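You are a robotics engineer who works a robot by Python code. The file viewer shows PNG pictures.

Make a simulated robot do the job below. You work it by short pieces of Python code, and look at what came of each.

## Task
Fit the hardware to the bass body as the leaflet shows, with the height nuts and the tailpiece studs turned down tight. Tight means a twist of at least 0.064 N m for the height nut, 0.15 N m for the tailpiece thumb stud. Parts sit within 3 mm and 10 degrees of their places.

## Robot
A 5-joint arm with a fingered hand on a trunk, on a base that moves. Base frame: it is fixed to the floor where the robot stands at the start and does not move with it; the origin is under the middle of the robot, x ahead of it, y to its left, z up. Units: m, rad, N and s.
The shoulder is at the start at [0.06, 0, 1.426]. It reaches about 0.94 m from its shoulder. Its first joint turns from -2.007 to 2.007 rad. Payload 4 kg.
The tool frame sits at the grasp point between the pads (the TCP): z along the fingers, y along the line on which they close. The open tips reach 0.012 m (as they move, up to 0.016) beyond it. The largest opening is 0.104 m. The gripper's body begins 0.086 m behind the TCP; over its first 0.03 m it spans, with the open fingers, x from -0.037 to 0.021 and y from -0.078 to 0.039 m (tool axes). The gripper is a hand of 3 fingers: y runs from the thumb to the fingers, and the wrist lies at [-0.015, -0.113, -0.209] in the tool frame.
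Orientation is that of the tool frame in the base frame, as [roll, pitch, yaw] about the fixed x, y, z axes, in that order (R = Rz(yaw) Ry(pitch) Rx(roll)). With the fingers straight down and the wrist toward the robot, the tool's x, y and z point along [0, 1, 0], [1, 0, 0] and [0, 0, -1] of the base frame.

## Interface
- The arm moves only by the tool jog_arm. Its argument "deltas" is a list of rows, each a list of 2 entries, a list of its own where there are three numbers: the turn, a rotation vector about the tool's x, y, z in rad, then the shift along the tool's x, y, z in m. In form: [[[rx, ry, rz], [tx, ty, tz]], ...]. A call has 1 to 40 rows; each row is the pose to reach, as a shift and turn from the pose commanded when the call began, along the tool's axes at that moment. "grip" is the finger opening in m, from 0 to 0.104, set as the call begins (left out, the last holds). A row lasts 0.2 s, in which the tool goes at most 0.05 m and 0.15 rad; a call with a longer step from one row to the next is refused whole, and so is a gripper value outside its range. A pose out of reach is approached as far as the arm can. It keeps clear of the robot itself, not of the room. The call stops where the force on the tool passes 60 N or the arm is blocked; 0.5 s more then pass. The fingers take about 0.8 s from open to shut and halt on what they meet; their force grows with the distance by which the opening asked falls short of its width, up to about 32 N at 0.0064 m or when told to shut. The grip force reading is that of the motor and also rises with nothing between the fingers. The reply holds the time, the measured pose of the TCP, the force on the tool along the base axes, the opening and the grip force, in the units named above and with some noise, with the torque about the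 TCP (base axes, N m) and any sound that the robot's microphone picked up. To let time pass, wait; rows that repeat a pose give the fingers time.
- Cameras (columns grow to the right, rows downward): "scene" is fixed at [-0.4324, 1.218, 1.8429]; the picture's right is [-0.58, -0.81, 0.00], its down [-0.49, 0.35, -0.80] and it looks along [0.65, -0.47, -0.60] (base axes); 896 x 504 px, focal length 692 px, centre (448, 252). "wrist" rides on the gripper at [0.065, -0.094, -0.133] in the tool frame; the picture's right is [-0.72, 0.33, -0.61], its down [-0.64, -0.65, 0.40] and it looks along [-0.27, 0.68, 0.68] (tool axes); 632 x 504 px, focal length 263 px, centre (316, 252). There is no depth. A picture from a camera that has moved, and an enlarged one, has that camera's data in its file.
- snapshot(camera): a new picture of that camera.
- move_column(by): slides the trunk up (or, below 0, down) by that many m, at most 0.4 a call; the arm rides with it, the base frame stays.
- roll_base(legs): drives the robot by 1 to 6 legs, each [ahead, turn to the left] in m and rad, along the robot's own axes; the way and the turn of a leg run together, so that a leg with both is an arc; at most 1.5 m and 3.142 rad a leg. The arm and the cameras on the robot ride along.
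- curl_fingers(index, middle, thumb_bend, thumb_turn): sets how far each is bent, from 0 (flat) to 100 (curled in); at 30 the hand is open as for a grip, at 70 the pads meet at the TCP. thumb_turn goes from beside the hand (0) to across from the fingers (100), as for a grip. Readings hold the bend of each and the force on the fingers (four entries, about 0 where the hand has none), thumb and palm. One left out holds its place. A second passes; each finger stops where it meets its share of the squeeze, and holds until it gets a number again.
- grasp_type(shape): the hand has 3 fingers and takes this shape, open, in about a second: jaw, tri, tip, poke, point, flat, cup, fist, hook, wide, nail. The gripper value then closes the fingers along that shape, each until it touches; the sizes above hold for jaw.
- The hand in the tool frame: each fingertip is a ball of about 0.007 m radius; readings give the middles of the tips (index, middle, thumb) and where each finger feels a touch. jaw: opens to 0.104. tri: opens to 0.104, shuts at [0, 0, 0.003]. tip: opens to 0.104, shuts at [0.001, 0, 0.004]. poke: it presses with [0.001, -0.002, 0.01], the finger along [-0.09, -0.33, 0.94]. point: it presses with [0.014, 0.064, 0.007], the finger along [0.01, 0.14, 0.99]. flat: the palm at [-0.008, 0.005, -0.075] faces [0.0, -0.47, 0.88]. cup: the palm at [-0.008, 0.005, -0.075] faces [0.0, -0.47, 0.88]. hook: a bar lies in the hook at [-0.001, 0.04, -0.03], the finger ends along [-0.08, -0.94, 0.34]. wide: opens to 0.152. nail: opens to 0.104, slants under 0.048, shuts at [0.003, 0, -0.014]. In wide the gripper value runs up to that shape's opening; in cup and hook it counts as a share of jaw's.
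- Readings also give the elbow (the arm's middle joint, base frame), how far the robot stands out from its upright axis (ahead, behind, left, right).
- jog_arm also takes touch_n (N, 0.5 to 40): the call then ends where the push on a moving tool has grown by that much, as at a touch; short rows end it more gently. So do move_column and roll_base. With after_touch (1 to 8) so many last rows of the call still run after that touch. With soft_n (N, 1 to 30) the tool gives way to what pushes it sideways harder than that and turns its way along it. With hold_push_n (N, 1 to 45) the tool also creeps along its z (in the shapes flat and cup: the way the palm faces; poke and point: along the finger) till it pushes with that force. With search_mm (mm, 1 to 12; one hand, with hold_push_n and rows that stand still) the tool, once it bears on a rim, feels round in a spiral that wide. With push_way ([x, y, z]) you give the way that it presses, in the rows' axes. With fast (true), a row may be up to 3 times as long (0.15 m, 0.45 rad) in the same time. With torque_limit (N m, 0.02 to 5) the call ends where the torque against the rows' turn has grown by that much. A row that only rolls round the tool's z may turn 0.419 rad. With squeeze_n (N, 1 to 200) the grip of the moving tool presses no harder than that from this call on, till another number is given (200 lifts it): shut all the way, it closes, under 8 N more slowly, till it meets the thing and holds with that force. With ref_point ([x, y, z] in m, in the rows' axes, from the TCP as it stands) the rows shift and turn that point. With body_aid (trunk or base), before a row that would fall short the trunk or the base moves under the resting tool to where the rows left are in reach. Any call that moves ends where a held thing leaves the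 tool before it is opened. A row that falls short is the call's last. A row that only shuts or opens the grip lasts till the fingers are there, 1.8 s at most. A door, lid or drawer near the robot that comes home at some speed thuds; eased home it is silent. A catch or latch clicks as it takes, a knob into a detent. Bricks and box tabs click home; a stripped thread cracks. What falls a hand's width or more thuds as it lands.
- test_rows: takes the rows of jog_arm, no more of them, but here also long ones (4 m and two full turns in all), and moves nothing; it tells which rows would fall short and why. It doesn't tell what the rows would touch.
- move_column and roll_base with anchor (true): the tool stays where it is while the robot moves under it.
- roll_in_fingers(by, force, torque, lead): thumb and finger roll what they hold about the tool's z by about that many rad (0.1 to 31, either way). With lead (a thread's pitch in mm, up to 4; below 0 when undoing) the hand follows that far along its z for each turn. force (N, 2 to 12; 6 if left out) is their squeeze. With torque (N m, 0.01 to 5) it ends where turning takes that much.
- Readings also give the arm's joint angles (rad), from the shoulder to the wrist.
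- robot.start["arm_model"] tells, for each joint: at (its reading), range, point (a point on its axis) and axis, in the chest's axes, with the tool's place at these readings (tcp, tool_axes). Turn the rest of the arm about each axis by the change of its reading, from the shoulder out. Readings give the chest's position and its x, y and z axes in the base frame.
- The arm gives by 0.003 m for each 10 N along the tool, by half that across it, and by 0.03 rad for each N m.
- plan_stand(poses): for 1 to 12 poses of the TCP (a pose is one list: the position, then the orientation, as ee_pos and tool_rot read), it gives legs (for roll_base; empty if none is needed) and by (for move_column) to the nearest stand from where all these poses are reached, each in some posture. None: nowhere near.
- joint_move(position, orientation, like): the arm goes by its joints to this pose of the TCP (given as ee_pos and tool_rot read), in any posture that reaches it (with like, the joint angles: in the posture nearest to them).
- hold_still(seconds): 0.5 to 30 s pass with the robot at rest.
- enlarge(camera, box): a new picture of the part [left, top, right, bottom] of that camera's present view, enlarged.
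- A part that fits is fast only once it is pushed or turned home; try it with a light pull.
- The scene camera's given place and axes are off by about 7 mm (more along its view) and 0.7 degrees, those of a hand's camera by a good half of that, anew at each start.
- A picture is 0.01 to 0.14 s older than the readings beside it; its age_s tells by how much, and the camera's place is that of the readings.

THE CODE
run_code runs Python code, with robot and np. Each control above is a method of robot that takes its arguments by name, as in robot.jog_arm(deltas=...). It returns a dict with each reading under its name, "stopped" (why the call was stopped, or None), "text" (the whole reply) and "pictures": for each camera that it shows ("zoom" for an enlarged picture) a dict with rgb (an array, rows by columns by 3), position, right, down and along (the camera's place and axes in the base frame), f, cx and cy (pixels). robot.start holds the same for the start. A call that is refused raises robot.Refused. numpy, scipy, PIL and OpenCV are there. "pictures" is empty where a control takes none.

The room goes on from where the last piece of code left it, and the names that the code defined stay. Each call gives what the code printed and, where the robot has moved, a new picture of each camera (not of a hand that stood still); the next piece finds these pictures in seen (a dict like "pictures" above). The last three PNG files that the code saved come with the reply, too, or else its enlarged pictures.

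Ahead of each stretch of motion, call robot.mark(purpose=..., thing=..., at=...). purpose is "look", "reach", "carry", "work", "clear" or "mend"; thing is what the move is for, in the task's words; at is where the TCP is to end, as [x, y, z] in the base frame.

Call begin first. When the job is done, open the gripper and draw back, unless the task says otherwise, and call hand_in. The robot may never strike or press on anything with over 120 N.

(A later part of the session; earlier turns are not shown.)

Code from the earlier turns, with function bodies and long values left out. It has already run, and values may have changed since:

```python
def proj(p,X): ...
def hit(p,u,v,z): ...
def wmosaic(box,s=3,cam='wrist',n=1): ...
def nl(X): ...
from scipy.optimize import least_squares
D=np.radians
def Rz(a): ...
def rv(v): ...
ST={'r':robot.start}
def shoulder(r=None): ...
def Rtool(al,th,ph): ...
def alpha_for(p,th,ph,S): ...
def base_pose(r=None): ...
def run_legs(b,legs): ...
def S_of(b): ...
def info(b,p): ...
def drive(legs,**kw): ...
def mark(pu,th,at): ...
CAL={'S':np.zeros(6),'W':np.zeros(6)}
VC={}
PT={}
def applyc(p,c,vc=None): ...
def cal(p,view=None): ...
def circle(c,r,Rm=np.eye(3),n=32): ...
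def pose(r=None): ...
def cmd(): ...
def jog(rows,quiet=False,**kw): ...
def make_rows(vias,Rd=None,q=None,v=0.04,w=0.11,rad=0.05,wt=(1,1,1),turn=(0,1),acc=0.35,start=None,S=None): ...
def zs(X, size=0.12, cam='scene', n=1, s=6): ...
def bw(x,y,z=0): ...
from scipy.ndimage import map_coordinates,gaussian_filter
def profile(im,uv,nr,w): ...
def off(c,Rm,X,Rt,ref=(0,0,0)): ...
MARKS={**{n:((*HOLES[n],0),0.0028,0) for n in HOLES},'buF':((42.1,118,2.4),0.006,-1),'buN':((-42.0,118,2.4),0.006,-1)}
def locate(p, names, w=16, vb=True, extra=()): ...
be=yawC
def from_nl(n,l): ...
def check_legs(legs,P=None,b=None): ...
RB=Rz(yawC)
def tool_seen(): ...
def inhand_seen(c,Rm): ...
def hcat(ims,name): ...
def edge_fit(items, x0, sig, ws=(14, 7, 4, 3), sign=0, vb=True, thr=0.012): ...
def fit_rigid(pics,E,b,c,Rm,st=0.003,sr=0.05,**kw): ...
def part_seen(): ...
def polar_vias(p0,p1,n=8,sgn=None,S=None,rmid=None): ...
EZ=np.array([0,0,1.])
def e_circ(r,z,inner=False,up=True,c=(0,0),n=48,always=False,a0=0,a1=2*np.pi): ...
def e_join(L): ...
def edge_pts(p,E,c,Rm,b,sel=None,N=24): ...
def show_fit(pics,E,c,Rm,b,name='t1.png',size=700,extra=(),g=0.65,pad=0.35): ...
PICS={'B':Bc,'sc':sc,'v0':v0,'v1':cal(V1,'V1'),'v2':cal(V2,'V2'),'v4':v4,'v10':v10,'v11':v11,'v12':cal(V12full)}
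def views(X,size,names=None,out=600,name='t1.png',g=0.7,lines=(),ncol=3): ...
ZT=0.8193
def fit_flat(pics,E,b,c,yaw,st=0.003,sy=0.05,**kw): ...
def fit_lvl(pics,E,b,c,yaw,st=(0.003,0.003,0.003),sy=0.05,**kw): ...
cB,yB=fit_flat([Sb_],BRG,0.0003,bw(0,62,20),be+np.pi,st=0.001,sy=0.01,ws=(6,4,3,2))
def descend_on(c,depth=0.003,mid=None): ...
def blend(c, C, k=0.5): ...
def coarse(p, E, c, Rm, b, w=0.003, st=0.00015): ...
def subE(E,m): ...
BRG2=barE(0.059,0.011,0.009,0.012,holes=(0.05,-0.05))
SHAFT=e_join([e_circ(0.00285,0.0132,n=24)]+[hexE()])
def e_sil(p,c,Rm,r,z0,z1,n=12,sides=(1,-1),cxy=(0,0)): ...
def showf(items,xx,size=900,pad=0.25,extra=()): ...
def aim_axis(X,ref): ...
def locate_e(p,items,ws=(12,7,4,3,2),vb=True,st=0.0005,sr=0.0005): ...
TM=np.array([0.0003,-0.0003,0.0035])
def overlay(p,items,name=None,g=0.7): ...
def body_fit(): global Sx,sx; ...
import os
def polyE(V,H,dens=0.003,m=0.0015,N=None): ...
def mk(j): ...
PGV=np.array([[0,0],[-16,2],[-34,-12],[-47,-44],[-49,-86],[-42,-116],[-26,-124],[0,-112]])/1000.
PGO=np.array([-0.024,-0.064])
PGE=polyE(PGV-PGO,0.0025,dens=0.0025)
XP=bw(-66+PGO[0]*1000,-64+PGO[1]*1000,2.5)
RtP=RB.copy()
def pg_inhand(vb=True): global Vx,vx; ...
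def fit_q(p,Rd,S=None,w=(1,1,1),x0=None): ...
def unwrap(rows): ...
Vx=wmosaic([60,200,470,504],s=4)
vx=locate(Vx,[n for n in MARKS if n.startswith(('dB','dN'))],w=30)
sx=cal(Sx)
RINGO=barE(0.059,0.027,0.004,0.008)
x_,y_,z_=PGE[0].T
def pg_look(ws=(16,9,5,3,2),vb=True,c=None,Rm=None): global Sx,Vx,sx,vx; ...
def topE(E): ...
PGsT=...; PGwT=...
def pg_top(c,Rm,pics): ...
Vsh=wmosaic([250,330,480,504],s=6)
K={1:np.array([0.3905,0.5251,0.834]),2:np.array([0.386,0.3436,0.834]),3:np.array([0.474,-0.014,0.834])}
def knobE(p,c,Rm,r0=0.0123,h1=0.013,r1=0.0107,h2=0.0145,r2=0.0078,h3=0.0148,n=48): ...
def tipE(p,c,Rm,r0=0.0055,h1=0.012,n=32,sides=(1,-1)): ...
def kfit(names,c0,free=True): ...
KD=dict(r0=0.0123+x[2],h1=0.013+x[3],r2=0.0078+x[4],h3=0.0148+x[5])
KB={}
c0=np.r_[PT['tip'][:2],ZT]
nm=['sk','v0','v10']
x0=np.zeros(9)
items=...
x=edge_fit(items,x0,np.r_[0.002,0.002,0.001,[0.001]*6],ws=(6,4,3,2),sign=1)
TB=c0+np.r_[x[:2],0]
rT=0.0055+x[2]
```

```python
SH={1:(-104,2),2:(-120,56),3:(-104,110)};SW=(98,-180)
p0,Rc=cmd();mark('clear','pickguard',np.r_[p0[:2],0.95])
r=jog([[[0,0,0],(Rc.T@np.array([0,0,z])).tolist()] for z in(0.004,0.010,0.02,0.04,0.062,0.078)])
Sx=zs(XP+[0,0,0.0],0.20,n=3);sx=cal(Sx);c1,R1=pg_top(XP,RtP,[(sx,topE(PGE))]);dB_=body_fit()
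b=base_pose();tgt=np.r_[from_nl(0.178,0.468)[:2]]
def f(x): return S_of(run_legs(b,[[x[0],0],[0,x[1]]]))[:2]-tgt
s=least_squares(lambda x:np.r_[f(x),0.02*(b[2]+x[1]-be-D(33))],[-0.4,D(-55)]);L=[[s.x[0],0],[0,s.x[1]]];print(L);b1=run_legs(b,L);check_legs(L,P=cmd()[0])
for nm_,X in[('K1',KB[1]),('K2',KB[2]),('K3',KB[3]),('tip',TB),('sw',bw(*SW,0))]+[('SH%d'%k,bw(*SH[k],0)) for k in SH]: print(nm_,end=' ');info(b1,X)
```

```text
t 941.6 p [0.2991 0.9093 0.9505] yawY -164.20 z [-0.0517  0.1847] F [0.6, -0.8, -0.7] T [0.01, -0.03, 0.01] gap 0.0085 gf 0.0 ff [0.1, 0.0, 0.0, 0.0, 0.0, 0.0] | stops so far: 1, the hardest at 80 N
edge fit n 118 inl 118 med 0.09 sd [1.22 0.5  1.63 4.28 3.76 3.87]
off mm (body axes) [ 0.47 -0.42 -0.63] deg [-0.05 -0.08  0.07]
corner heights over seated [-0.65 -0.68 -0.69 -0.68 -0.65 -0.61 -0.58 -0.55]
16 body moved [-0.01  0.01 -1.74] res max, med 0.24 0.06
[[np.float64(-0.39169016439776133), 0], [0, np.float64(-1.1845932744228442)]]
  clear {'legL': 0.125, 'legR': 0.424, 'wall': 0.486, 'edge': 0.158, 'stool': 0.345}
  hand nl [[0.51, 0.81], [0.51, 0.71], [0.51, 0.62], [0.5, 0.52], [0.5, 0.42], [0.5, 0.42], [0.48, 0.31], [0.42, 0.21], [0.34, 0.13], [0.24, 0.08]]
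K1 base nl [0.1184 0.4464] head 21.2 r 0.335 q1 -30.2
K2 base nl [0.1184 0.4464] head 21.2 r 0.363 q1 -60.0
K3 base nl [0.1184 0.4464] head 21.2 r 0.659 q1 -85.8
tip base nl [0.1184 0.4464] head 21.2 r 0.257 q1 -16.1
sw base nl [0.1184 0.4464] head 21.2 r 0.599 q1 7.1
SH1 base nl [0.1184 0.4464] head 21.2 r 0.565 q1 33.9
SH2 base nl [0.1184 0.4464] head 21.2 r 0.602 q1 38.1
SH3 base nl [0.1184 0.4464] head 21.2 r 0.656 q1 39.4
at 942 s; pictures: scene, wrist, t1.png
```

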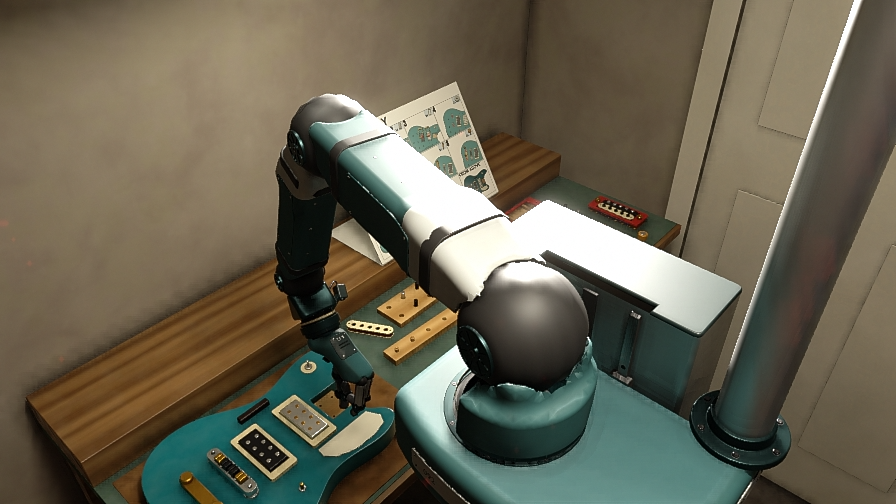

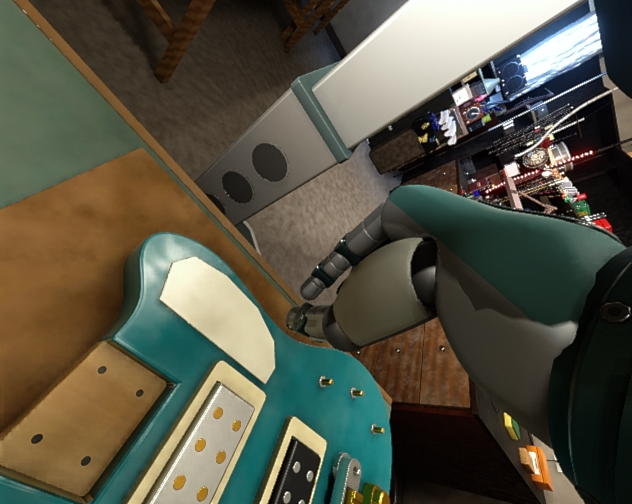

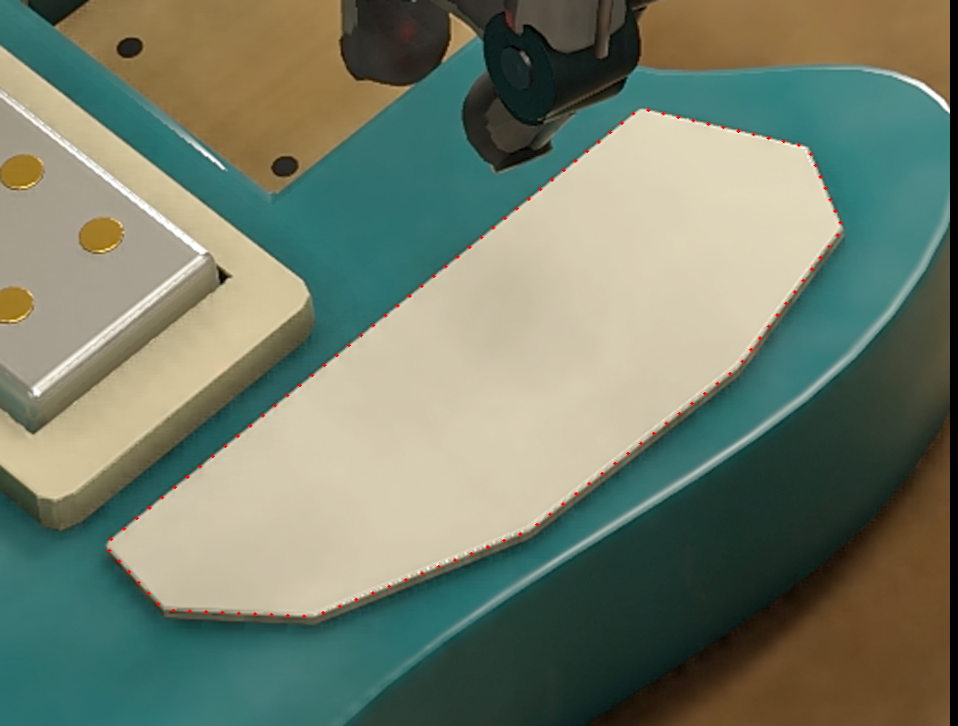

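```python
L=[[-0.402,0],[0,D(-56)]];check_legs(L)
mark('reach','amber knob',KB[3]+[0,0,0.013])
r=drive(L);b1=base_pose()
for nm_,X in[('K1',KB[1]),('K2',KB[2]),('K3',KB[3]),('tip',TB),('sw',bw(*SW,0))]+[('SH%d'%k,bw(*SH[k],0)) for k in SH]: print(nm_,end=' ');info(b1,X)
def down_pose(G,pitch=-2.3,mid=TM):
    S=shoulder();q=np.array([D(pitch),0.0]);p=np.array(G,float)
    for k in range(3): Rf=Rtool(alpha_for(p,q[0],q[1],S),*q);p=G-Rf@mid
    return p,q
G=KB[3]+[0,0,0.0102];p,q=down_pose(G);p0,Rc=cmd()
V=[np.r_[p0[:2]*0.6+p[:2]*0.4,0.96],np.r_[p[:2],0.925],p+[0,0,0.03]]
rows=unwrap(make_rows(V,q=q,v=0.04,w=0.125,rad=0.04,turn=(0,0.85)));t=robot.test_rows(deltas=rows)['text'];print(len(rows),t)
print([(np.round(nl(p0+Rc@b_),2).tolist(),round((p0+Rc@b_)[2],3)) for a,b_ in rows][::3])
views(KB[3],0.07,['sk','v1','v11','A','v15','v16'],out=500,ncol=4)
```

```text
clear {'legL': 0.125, 'legR': 0.415, 'wall': 0.476, 'edge': 0.158, 'stool': 0.345}
t 946.5 p [0.2701 0.1698 0.95  ] yawY 138.71 z [0.1247 0.1458] F [0.1, -0.3, 0.5] T [0.01, 0.0, 0.02] gap 0.0085 gf 0.0 ff [0.1, 0.0, 0.1, 0.0, 0.0, 0.0] | stops so far: 1, the hardest at 80 N
  base [0.0068 0.452  0.8007] [0.1154 0.4371] 31.94745883489415
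K1 base nl [0.1154 0.4371] head 31.9 r 0.343 q1 -40.9
K2 base nl [0.1154 0.4371] head 31.9 r 0.369 q1 -70.1
K3 base nl [0.1154 0.4371] head 31.9 r 0.663 q1 -96.0
tip base nl [0.1154 0.4371] head 31.9 r 0.265 q1 -27.2
sw base nl [0.1154 0.4371] head 31.9 r 0.606 q1 -4.1
SH1 base nl [0.1154 0.4371] head 31.9 r 0.569 q1 22.4
SH2 base nl [0.1154 0.4371] head 31.9 r 0.605 q1 26.6
SH3 base nl [0.1154 0.4371] head 31.9 r 0.66 q1 27.9
29 every row is in reach
fingertips at the last pose, as now bent (base frame): [[0.481, -0.023, 0.86], [0.463, -0.016, 0.91], [0.466, -0.005, 0.86]]
[([0.31, 0.09], np.float64(0.951)), ([0.33, 0.06], np.float64(0.954)), ([0.35, 0.03], np.float64(0.957)), ([0.36, 0.01], np.float64(0.957)), ([0.38, -0.01], np.float64(0.954)), ([0.39, -0.03], np.float64(0.949)), ([0.41, -0.05], np.float64(0.944)), ([0.42, -0.08], np.float64(0.938)), ([0.44, -0.1], np.float64(0.93)), ([0.46, -0.13], np.float64(0.877))]
['v1', 'v11', 'A', 'sk']
at 946 s; pictures: scene, wrist, t1.png
```

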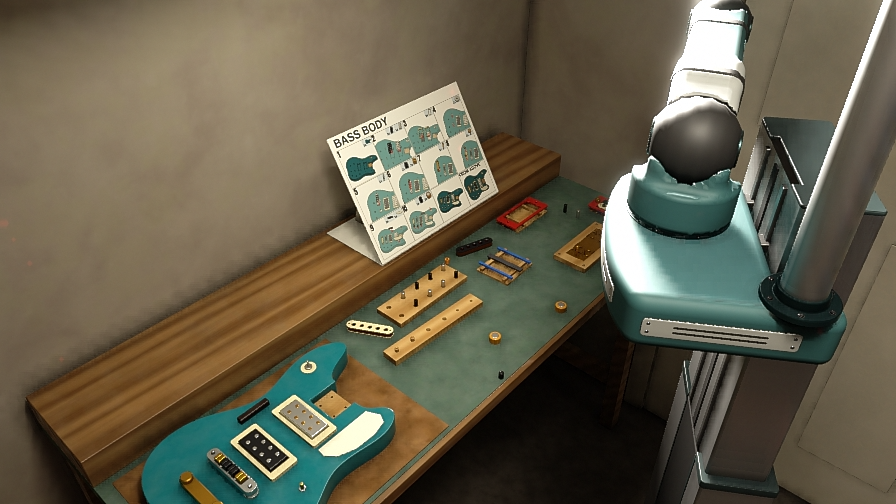

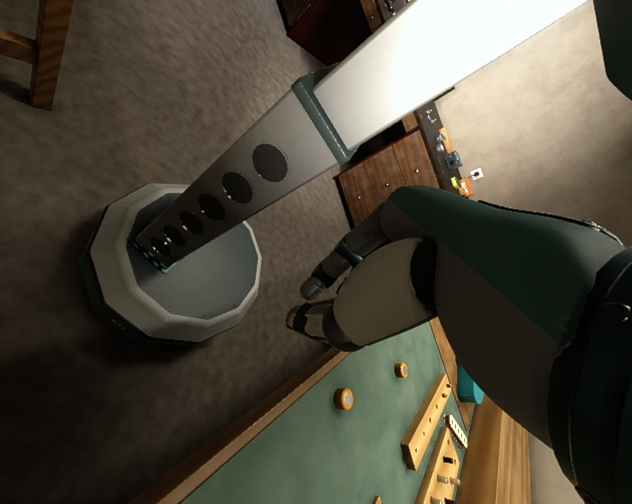

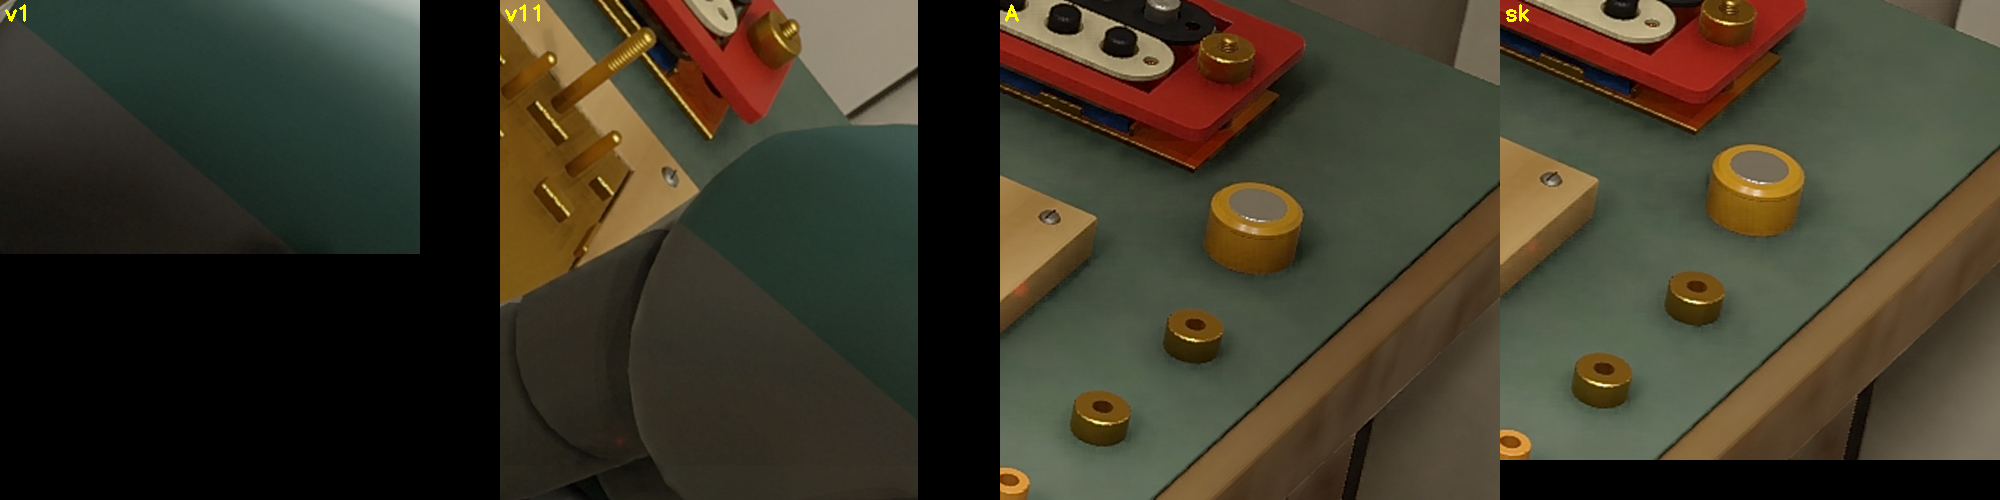

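```python
r=jog(rows,grip=0.034,squeeze_n=200);print(r['joint angles'],r['fingertips'])
def knob_bench(c0):
    global Vx,vx
    Vx=wmosaic([170,200,380,410],s=4);vx=cal(Vx);VC['now']=np.zeros(6);E=knobE(vx,c0,np.eye(3),**KD)
    c_=coarse(vx,E,c0,np.eye(3),0.0001,w=0.004);c_,_=fit_lvl([vx],E,0.0001,c_,0,st=(0.001,0.001,0.001),sy=1e-5,ws=(6,4,3,2));print('free',np.round((c_-c0)*1000,2))
    c_=blend(c_,c0,0.6);print('used',np.round((c_-c0)*1000,2))
    pp,RR_=pose();d=c_-(pp+RR_@TM);tips=[pp+RR_@np.array(ST['r']['fingertips'][i])+d for i in(0,2)]
    show_fit([vx],E,c_,np.eye(3),0.0001,size=800,pad=0.6,extra=[circle(np.r_[t_[:2],c_[2]+0.005],0.009) for t_ in tips]);return c_
cK=knob_bench(KB[3])
```

```text
t 953.3 p [ 0.4726 -0.015   0.8621] yawY -51.55 z [ 0.0263 -0.0348] F [0.1, 0.5, 0.7] T [0.02, -0.03, 0.03] gap 0.0334 gf 0.1 ff [0.0, 0.0, 0.0, 0.0, 0.0, 0.1] | stops so far: 1, the hardest at 80 N
[1.702, 1.662, 0.0, 0.967, 0.0, -0.176, 0.0] [[0.0001, 0.0242, 0.0042], [-0.0088, -0.0025, -0.0467], [-0.0002, -0.0249, 0.0029]]
edge fit n 87 inl 85 med 0.21 sd [0.05 0.23 0.33 0.01]
free [ 0.16 -0.44  0.47]
used [ 0.18 -0.63  0.19]
at 953 s; pictures: scene, wrist, t1.png
```

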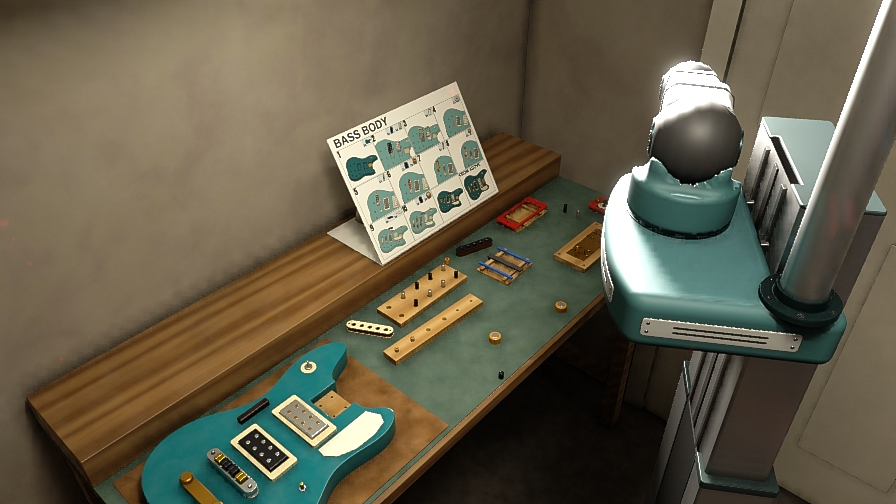

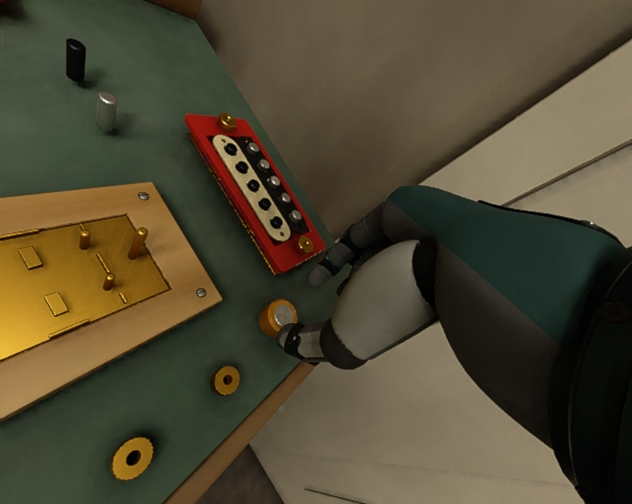

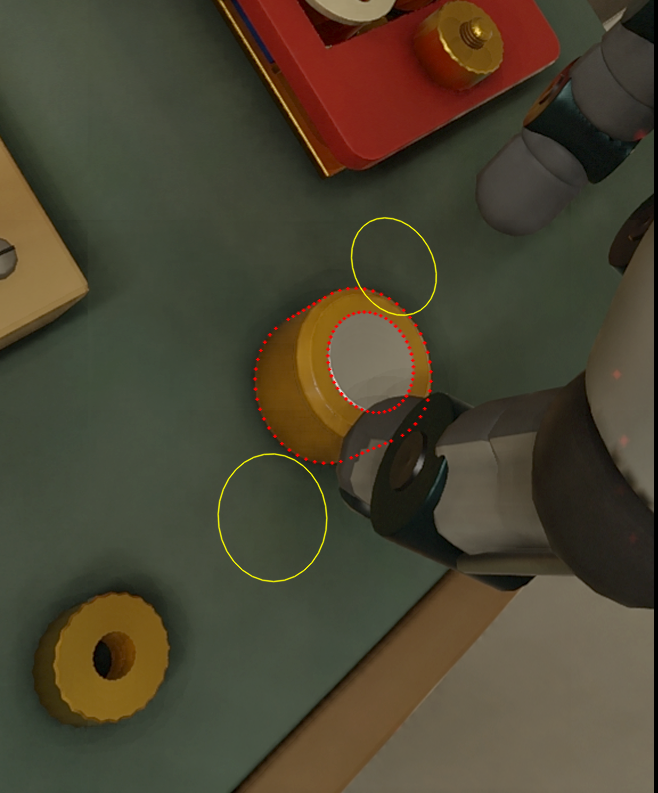

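```python
def pick(cb,hb,sq,thing,dest):
    r=descend_on(cb+[0,0,hb],0.0,TM);pp,RR_=pose();e=pp+RR_@TM-(cb+[0,0,hb]);print('  ball mid error (tool axes)',np.round(RR_.T@e*1000,2),r.get('touch'))
    if r['stopped'] or max(r['finger forces'])>4: return False
    ex_=(RR_.T@e)[0];row=[[0,0,0],[-ex_ if abs(ex_)>0.0012 else 0,0,0]]
    r=jog([row]*4,grip=0.0,squeeze_n=sq);print(r['fingertips'],r.get('touch'))
    if r['stopped'] or min(r['finger forces'][0],r['finger forces'][4])<sq*0.5: return False
    mark('carry',thing,dest);p0,Rc=cmd()
    r=jog([[[0,0,0],(Rc.T@np.array([0,0,z])).tolist()] for z in(0.003,0.009,0.02,0.035,0.05)]);print(r['fingertips'],r.get('touch'))
    return not r['stopped']
def knob_inhand(vb=True):
    global Vx,vx
    Vx=wmosaic([250,255,355,345],s=6);vx=cal(Vx);VC['now']=np.zeros(6);pp,RR_=tool_seen();r=ST['r']
    mid=(np.array(r['fingertips'][0])+r['fingertips'][2])/2;c=pp+RR_@mid-[0,0,0.0103]
    E=knobE(vx,c,np.eye(3),**KD);uv=proj(vx,c+E[0]);Pt=(E[0])@RR_
    E=subE(E,~((Pt[:,0]<0.002)&(Pt[:,1]<0.002)))
    c_=coarse(vx,E,c,np.eye(3),0.0001,w=0.003);c1,R1=fit_rigid([vx],E,0.0001,c_,np.eye(3),st=0.001,sr=0.03,ws=(8,5,3,2))
    inhand_seen(c1,R1);print('tilt deg (tool x,y)',np.degrees(RR_.T@R1[:,2])[:2]-np.degrees(RR_.T@EZ)[:2],'centre at pads',np.round(RR_.T@(c1+R1@[0,0,0.0103]-pp)*1000,2))
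    if vb: show_fit([vx],E,c1,R1,0.0001,size=800,pad=0.5)
    return c1,R1
if pick(cK,0.0103,10,'amber knob',bw(*SH[3],15)): c1,R1=knob_inhand()
```

```text
descend [ -0.58   0.21 -29.14]
t 954.6 p [ 0.4734 -0.014   0.8335] yawY -51.54 z [ 0.0233 -0.0358] F [0.3, 0.3, -0.1] T [0.03, 0.01, -0.01] gap 0.0334 gf 0.2 ff [0.0, 0.0, 0.0, 0.1, 0.0, 0.1] | stops so far: 1, the hardest at 80 N
  ball mid error (tool axes) [ 0.57  0.67 -0.63] None
t 956.7 p [ 0.4732 -0.0138  0.8334] yawY -51.61 z [ 0.0249 -0.0346] F [0.2, 0.0, 0.1] T [-0.01, 0.0, 0.0] gap 0.0207 gf 9.8 ff [9.0, 0.0, 0.0, 0.0, 9.0, 0.0] | mean force: [-0.01, 0.15, 0.09] / touch: [[0.0001, 0.0103, 0.0038], -, [-0.0002, -0.013, 0.0034]] / stops so far: 1, the hardest at 80 N
[[0.0005, 0.016, 0.0037], [-0.0077, -0.003, -0.0584], [-0.0003, -0.0188, 0.0027]] [[0.0001, 0.0103, 0.0038], None, [-0.0002, -0.013, 0.0034]]
t 958.2 p [ 0.473  -0.0162  0.8847] yawY -51.61 z [ 0.0249 -0.0346] F [-0.2, -0.1, -0.8] T [0.0, 0.0, -0.01] gap 0.0202 gf 10.0 ff [8.9, 0.0, 0.0, 0.0, 9.1, 0.0] | touch: [[0.0004, 0.0117, 0.0041], -, [0.0004, -0.0126, 0.0033]] / stops so far: 1, the hardest at 80 N
[[0.0005, 0.016, 0.0037], [-0.0084, -0.0025, -0.0577], [-0.0003, -0.0188, 0.0027]] [[0.0004, 0.0117, 0.0041], None, [0.0004, -0.0126, 0.0033]]
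edge fit n 68 inl 65 med 0.27 sd [ 0.08  0.23  0.26  4.67  5.47 30.75]
in hand (seen) mm [ 1.22 -0.83 13.27] [  0.34   1.03 -51.43] lag mm [-0.11 -1.77 -0.82]
tilt deg (tool x,y) [-0.8112 -1.7522] centre at pads [ 1.09 -0.7   2.97]
at 958 s; pictures: scene, wrist, t1.png
```

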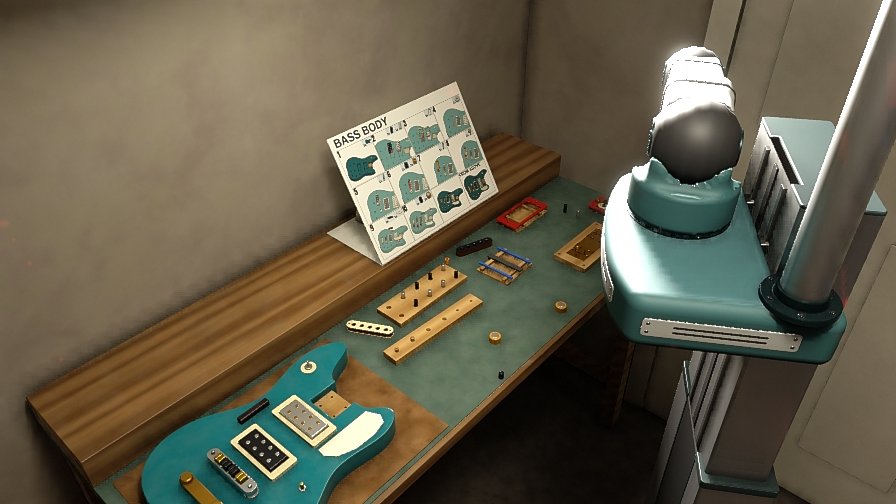

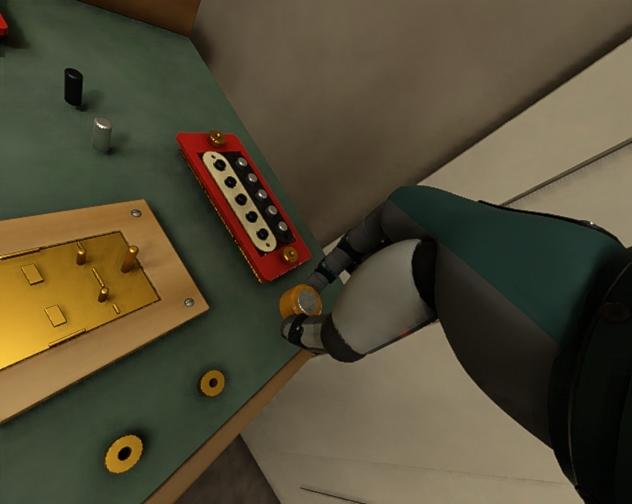

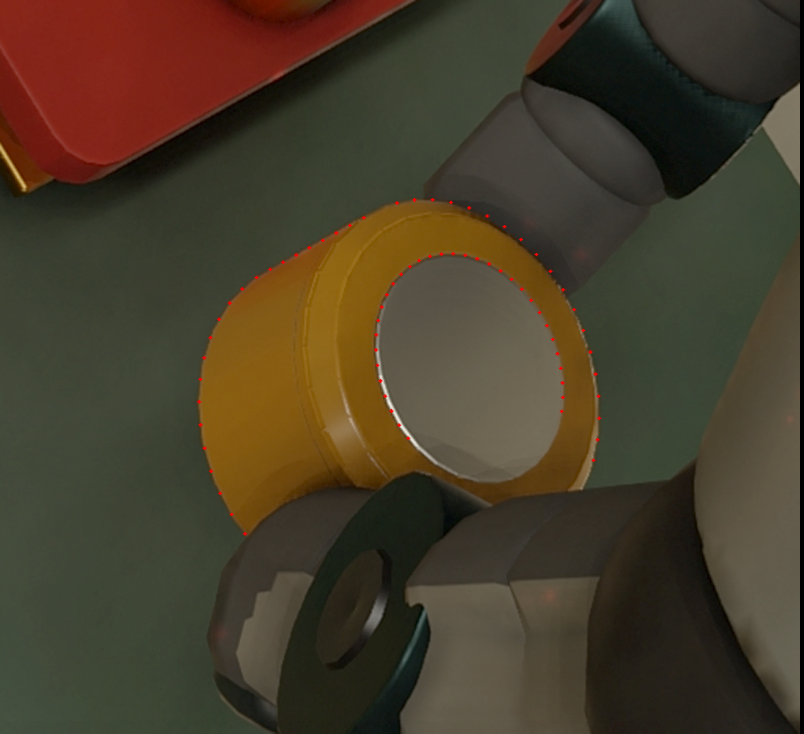

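```python
def set_ih(z,tilt_k=0.6):
    t,Q=ST['ih'];cam=np.array([0.065,-0.094,-0.133]);t=t+(cam-t)*(z-t[2])/(cam[2]-t[2]);RR_=pose()[1]
    a=RR_.T@EZ+tilt_k*(Q[:,2]-RR_.T@EZ);a/=np.linalg.norm(a);u=np.array([0,1.,0]);u=u-a*(u@a);u/=np.linalg.norm(u)
    ST['ih']=(t,np.stack([u,np.cross(a,u),a],1));print('in hand',np.round(t*1000,2),np.degrees(a[:2]))
def carry_to(X,zc=0.94,rmid=0.40,n=8):
    VC['now']=np.zeros(6);p,q=aim_axis(X,(0,0,0));p0,Rc=cmd();top=np.r_[p[:2],zc]
    V=[np.r_[p0[:2],zc-0.015]]+polar_vias(np.r_[p0[:2],zc],top,n,rmid=rmid)+[p]
    rows=make_rows(V,q=q,v=0.045,rad=0.03,turn=(0.05,0.85));t=robot.test_rows(deltas=rows)['text'];print(len(rows),t,[np.round(nl(v),2).tolist() for v in V])
    if t.startswith('every') and len(rows)<=40:
        r=jog(rows);print(r['fingertips'],r.get('touch'));return not r['stopped']
set_ih(0.0139)
ok=carry_to(bw(*SH[3],14+9),rmid=0.36)
```

```text
in hand [ 0.95 -0.43 13.9 ] [-0.4354  1.4281]
aim [0.2331 1.1285 0.9013] [-1.4304 -0.7006] res 1.8403204735562938e-11
31 every row is in reach
fingertips at the last pose, as now bent (base frame): [[0.238, 1.144, 0.897], [0.239, 1.123, 0.959], [0.228, 1.11, 0.897]] [[0.46, -0.13], [0.53, 0.06], [0.54, 0.22], [0.53, 0.35], [0.53, 0.46], [0.54, 0.56], [0.56, 0.68], [0.56, 0.85], [0.5, 1.04], [0.5, 1.04]]
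t 964.8 p [0.2317 1.1287 0.9008] yawY 73.13 z [0.016  0.0219] F [0.8, -0.4, 0.2] T [0.0, -0.05, 0.01] gap 0.0187 gf 10.5 ff [9.0, 0.1, 0.1, 0.1, 9.0, 0.1] | touch: [[0.0007, 0.0124, 0.0036], -, [0.001, -0.012, 0.0025]] / stops so far: 1, the hardest at 80 N
[[0.0005, 0.016, 0.0037], [-0.0084, -0.0022, -0.0594], [0.0005, -0.0172, 0.0029]] [[0.0007, 0.0124, 0.0036], None, [0.001, -0.012, 0.0025]]
at 965 s; pictures: scene, wrist
```

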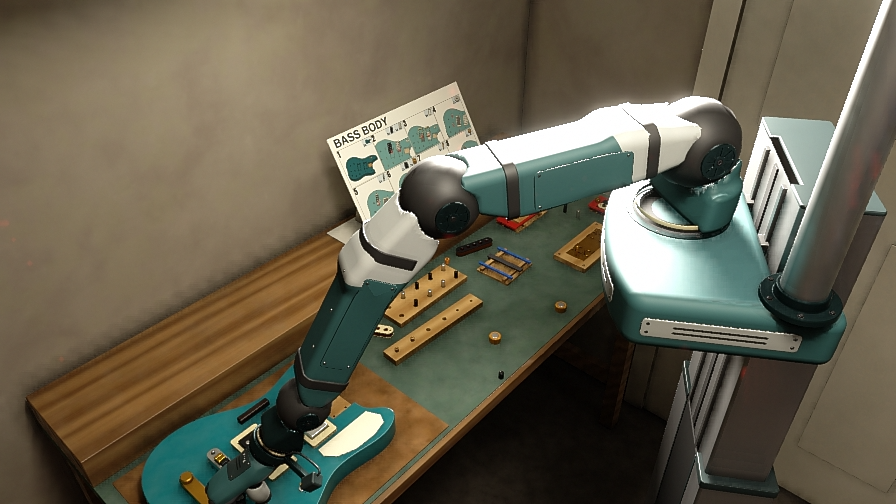

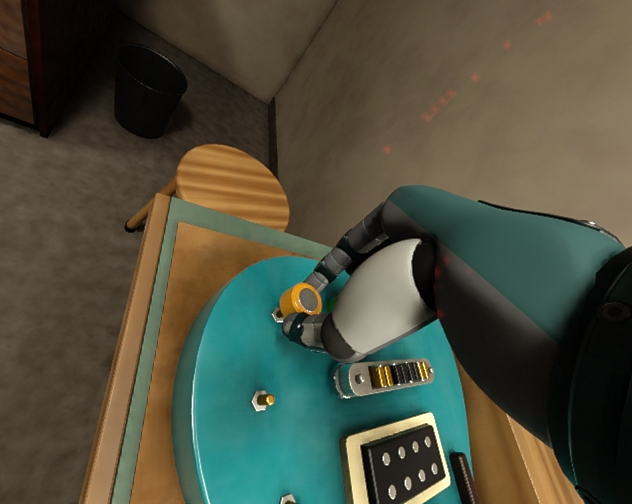

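```python
print(np.unique(np.round(np.c_[np.linalg.norm(SHAFT[0][:,:2],axis=1),SHAFT[0][:,2]]*1000,2),axis=0))
Vx=wmosaic([225,255,470,504],s=6)
vx=locate(Vx,[n for n in MARKS if n.startswith('dB')],w=40)
it=[(BRG2,cB,Rz(yB),0.0003)]+[(SHAFT,bw(*SH[k],0),RB,0.0003) for k in SH]+[(RINGO,bw(0,0,8),RB,0.0005)]
overlay(vx,it,'t1.png',g=0.6)
```

```text
[[ 2.85 13.2 ]
 [ 4.98  2.  ]
 [ 5.32  2.  ]]
  locate [ 0.31  0.41 -0.04  0.01 -0.08 -0.28] res [ 0.2 -0.2 -0.1 -0.3  0.2 -0.1 -0.1 -0.1  0.1  0.  -0.2  0.1  0.   0.2 -0.   0.3]
at 965 s; pictures: t1.png
```

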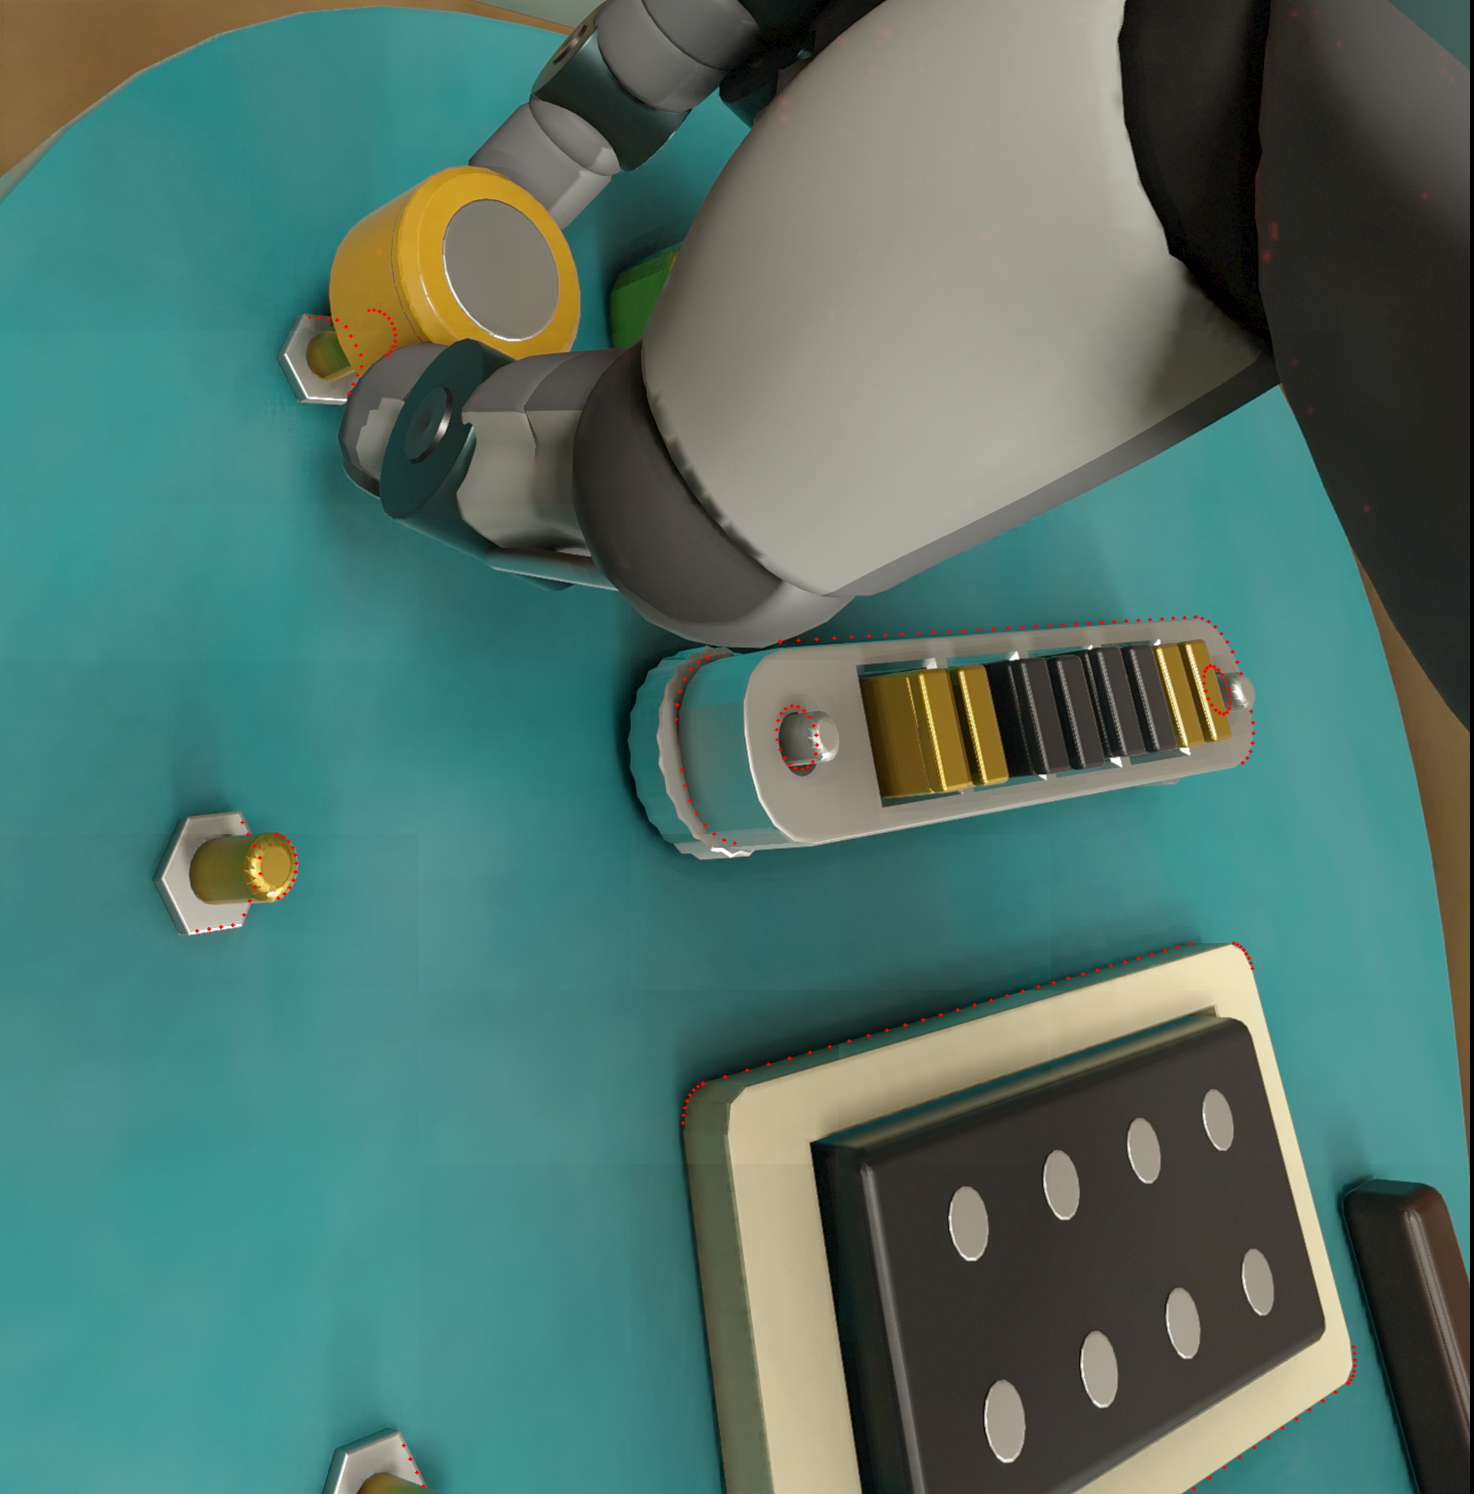

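```python
m=np.abs(SHAFT[0][:,2]-0.002)<1e-5;a0=np.arctan2(SHAFT[2][m][0,1],SHAFT[2][m][0,0]);print(np.degrees(a0))
HV=np.array([[np.cos(a0+D(30+60*i)),np.sin(a0+D(30+60*i))] for i in range(6)])*0.0058
HEX=polyE(HV,0.002,N=[7]*6,m=0.0008)
def shaft_items(p_,hid=None,done=()):
    it=[]
    for k in SH:
        if k in done: continue
        X=bw(*SH[k],0);E=HEX;v=RB.T@(p_['position']-X);v=v[:2]/np.linalg.norm(v[:2]);P=E[0][:,:2]
        keep=(P@v>0)|(np.abs(P@[-v[1],v[0]])>0.0036)
        if k==hid: keep&=(P@v>-0.002)&(P@[-v[1],v[0]]<0.003)
        it.append((subE(E,keep),X+[0,0,0.002],RB,0.0002))
        it.append((e_sil(p_,X,RB,0.003,0.003,0.012 if k!=hid else 0.005,n=10 if k!=hid else 3),X,RB,0.0001))
        if k!=hid: it.append((e_circ(0.0029,0.0132,n=24),X,RB,0.0003))
    return it
POLES=[(e_circ(0.0033,0,n=12,always=True),bw(*MARKS[n][0]),RB,0.0001) for n in MARKS if n.startswith(('dB','dN'))]
def knob_over(k,z_ih,done=(),box=(225,255,470,504),vb=True):
    global Vx,vx
    Vx=wmosaic(list(box),s=6);vx=locate(Vx,[n for n in MARKS if n.startswith('dB')],w=40,vb=False)
    it=shaft_items(vx,k,done)+POLES[:8]+[(RINGO,bw(0,0,8),RB,0.0005)]+[(knobE(vx,bw(*SH[j],2),np.eye(3),**KD),bw(*SH[j],2),np.eye(3),0.0001) for j in done]
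    vx=locate_e(Vx,it,st=0.002,sr=0.003,ws=(20,12,7,4,3,2))
    c,Rm=part_seen();X=bw(*SH[k],14);print('by hand',np.round(RB.T@(c-X)*1000,2))
    pp,RR_=tool_seen();E=knobE(vx,c,Rm,**KD);Pt=(E[0]@Rm.T)@RR_
    E=subE(E,~((Pt[:,0]<0.002)&(Pt[:,1]<0.002))&~((Pt[:,1]>0.009)&(E[0][:,2]>0.012)))
    c_=coarse(vx,E,c,Rm,0.0001,w=0.002);c1,R1=fit_rigid([vx],E,0.0001,c_,Rm,st=0.001,sr=0.02,ws=(8,5,3,2))
    inhand_seen(c1,R1);print('free fit',np.round(RB.T@(c1-X)*1000,2));set_ih(z_ih,0.7);c2,R2=part_seen()
    print('knob bottom from shaft top',np.round(RB.T@(c2-X)*1000,2),'tilt',np.round(np.degrees(RB.T@R2[:,2])[:2],2),'touch mid',np.round((np.array(ST['r']['touch'][0])+ST['r']['touch'][2])*500,2) if ST['r'].get('touch') and ST['r']['touch'][0] and ST['r']['touch'][2] else None)
    if vb: im=overlay(vx,it+[(E,c1,R1,0.0001)],g=0.6);hcat([im[:1050,:800]],'t1.png')
    return c2,R2
c2,R2=knob_over(3,0.0139)
```

```text
29.999999999999996
  locate [ -1.34   0.55  -2.32  -1.03 -10.25  -0.11] n 169 inl 131 med 0.53
by hand [-1.33 -0.98  8.31]
edge fit n 56 inl 54 med 0.31 sd [ 0.2   0.22  0.29  8.04  4.98 20.51]
in hand (seen) mm [ 1.6  -0.46 13.16] [ 4.65  1.36 -0.14] lag mm [-1.47 -0.93 -0.68]
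free fit [-1.92 -0.68  9.03]
in hand [ 1.28  0.01 13.9 ] [-1.0826  3.6863]
knob bottom from shaft top [-1.38 -0.44  8.32] tilt [1.15 1.8 ] touch mid [0.85 0.2  3.05]
at 965 s; pictures: t1.png
```

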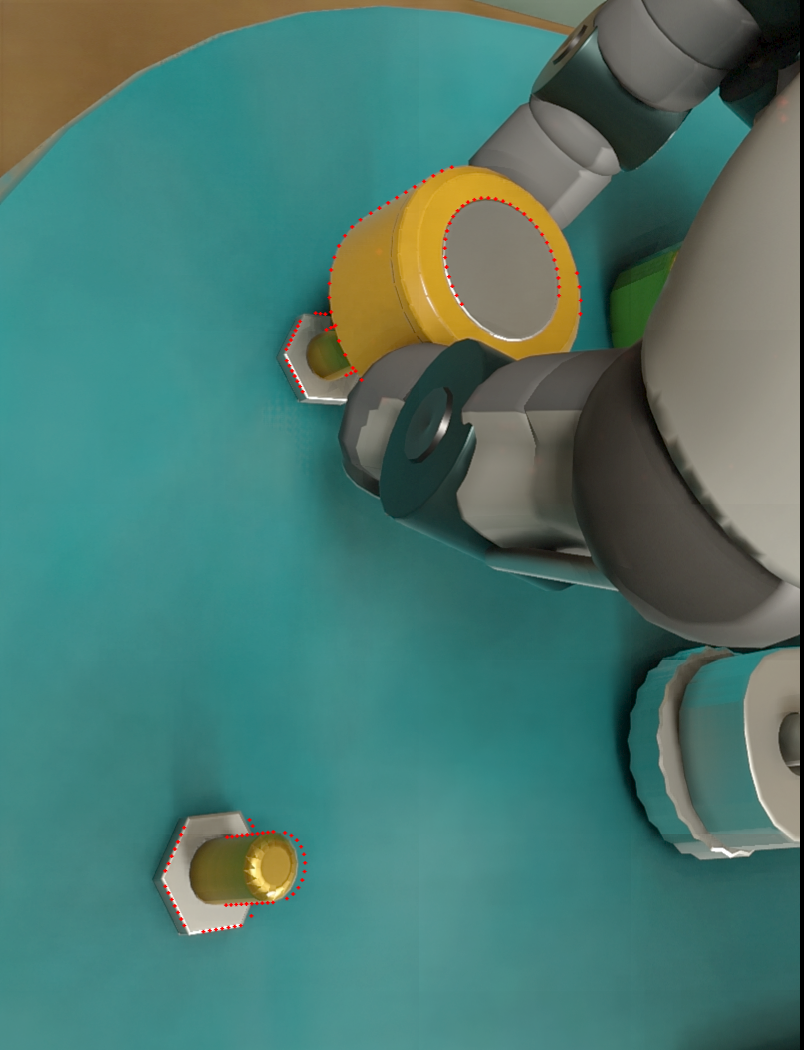

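```python
def locate_f(p,items,x0,ws=(6,4,3,2),st=0.0008,sr=0.001):
    x=np.array(x0,float);im=gaussian_filter((p['rgb']/255.)**0.7,(0.8,0.8,0))
    for w in ws:
        q=applyc(p,CAL['W'],x);M=[]
        for it in items:
            uv,nn,sel=edge_pts(q,*it)
            if len(uv)==0: M.append((uv,nn,np.zeros(0,bool),sel));continue
            t,G,Gs=profile(im,uv,nn,w);i=G.argmax(1);ar=np.arange(len(i));g=G[ar,i];ii=np.clip(i,1,len(t)-2)
            a,b,c=G[ar,ii-1],G[ar,ii],G[ar,ii+1];d=t[ii]+0.5*np.clip(0.5*(a-c)/np.minimum(a-2*b+c,-1e-9),-1,1)
            ok=(g>0.012)&(i>0)&(i<len(t)-1)&(uv[:,0]>3)&(uv[:,1]>3)&(uv[:,0]<im.shape[1]-3)&(uv[:,1]<im.shape[0]-3);M.append((uv+nn*d[:,None],nn,ok,sel))
        def edg(y):
            q=applyc(p,CAL['W'],y);return np.concatenate([(((edge_pts(q,*it,sel=m[3])[0]-m[0])*m[1]).sum(1))[m[2]] for it,m in zip(items,M) if m[2].any()])
        for k in range(4):
            wt=1/np.sqrt(1+(edg(x)/max(1.0,w/3))**2)/2.0
            x=least_squares(lambda y:np.r_[wt*edg(y),y[:3]/(st*3),y[3:]/sr],x,x_scale=0.001).x
    e=edg(x);print('  locate',np.round(x*1000,2),'n',len(e),'inl',int((abs(e)<1).sum()),'med',np.median(abs(e)).round(2))
    VC['now']=x;return applyc(p,CAL['W'],x)
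HEXT=topE(polyE(HV*5.72/5.8,0.002,N=[7]*6,m=0.0008))
def shaft_items(p_,hid=None,done=()):
    it=[]
    for k in SH:
        if k in done: continue
        X=bw(*SH[k],0);v=RB.T@(p_['position']-X);v=v[:2]/np.linalg.norm(v[:2]);P=HEXT[0][:,:2];sd=np.array([-v[1],v[0]])
        keep=(P@v<0)&(np.abs(P@sd)>0.0036)|(P@v>0)
        if k==hid: keep&=(P@v>-0.001)
        it.append((subE(HEXT,keep),X+[0,0,0.002],RB,0.0001))
        a=np.arctan2(v[1],v[0]);it.append((e_circ(0.0029,0.002,n=14,always=True,a0=a-1.3,a1=a+1.4),X,RB,0.0))
        if k!=hid: it+=[(e_sil(p_,X,RB,0.0029,0.004,0.012,n=8),X,RB,0.0001),(e_circ(0.00285,0.0132,n=24),X,RB,0.0003)]
    return it
def knob_over(k,z_ih,done=(),box=(225,255,470,504),vb=True,hidden=False):
    global Vx,vx
    Vx=wmosaic(list(box),s=6);vx=locate(Vx,[n for n in MARKS if n.startswith('dB')],w=40)
    it=shaft_items(vx,k,tuple(done)+((k,) if hidden else ()))+POLES[:8]
    vx=locate_f(Vx,it,VC['now'])
    c,Rm=part_seen();X=bw(*SH[k],14);print('by hand',np.round(RB.T@(c-X)*1000,2))
    pp,RR_=tool_seen();E=knobE(vx,c,Rm,**KD);Pt=(E[0]@Rm.T)@RR_
    E=subE(E,~((Pt[:,0]<0.002)&(Pt[:,1]<0.002)&(E[0][:,2]<0.014))&~((Pt[:,1]>0.009)&(E[0][:,2]>0.012)))
    c_=coarse(vx,E,c,Rm,0.0001,w=0.002);c1,R1=fit_rigid([vx],E,0.0001,c_,Rm,st=0.001,sr=0.02,ws=(8,5,3,2))
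    inhand_seen(c1,R1);print('free fit',np.round(RB.T@(c1-X)*1000,2));set_ih(z_ih,0.7);c2,R2=part_seen();tc=ST['r'].get('touch')
    print('knob bottom from shaft top',np.round(RB.T@(c2-X)*1000,2),'tilt',np.round(np.degrees(RB.T@R2[:,2])[:2],2),'touch mid',np.round((np.array(tc[0])+tc[2])*500,2) if tc and tc[0] and tc[2] else None)
    if vb: im=overlay(vx,it+[(E,c1,R1,0.0001)],g=0.6);hcat([im[:1050,:800]],'t1.png')
    return c2,R2
c2,R2=knob_over(3,0.0139)
```

```text
locate [ 0.31  0.41 -0.04  0.01 -0.08 -0.28] res [ 0.2 -0.2 -0.1 -0.3  0.2 -0.1 -0.1 -0.1  0.1  0.  -0.2  0.1  0.   0.2 -0.   0.3]
  locate [0.43 0.25 0.29 0.07 0.54 0.1 ] n 156 inl 111 med 0.61
by hand [-1.22 -0.61 10.03]
edge fit n 71 inl 65 med 0.29 sd [ 0.17  0.2   0.26  6.47  4.54 20.04]
in hand (seen) mm [ 1.56 -0.46 13.18] [ 4.91  1.24 -0.06] lag mm [-1.16 -1.16  1.02]
free fit [-1.72 -0.88 10.73]
in hand [ 1.24  0.   13.9 ] [-1.0027  3.8662]
knob bottom from shaft top [-1.2  -0.64 10.03] tilt [1.75 1.78] touch mid [0.85 0.2  3.05]
at 965 s; pictures: t1.png
```

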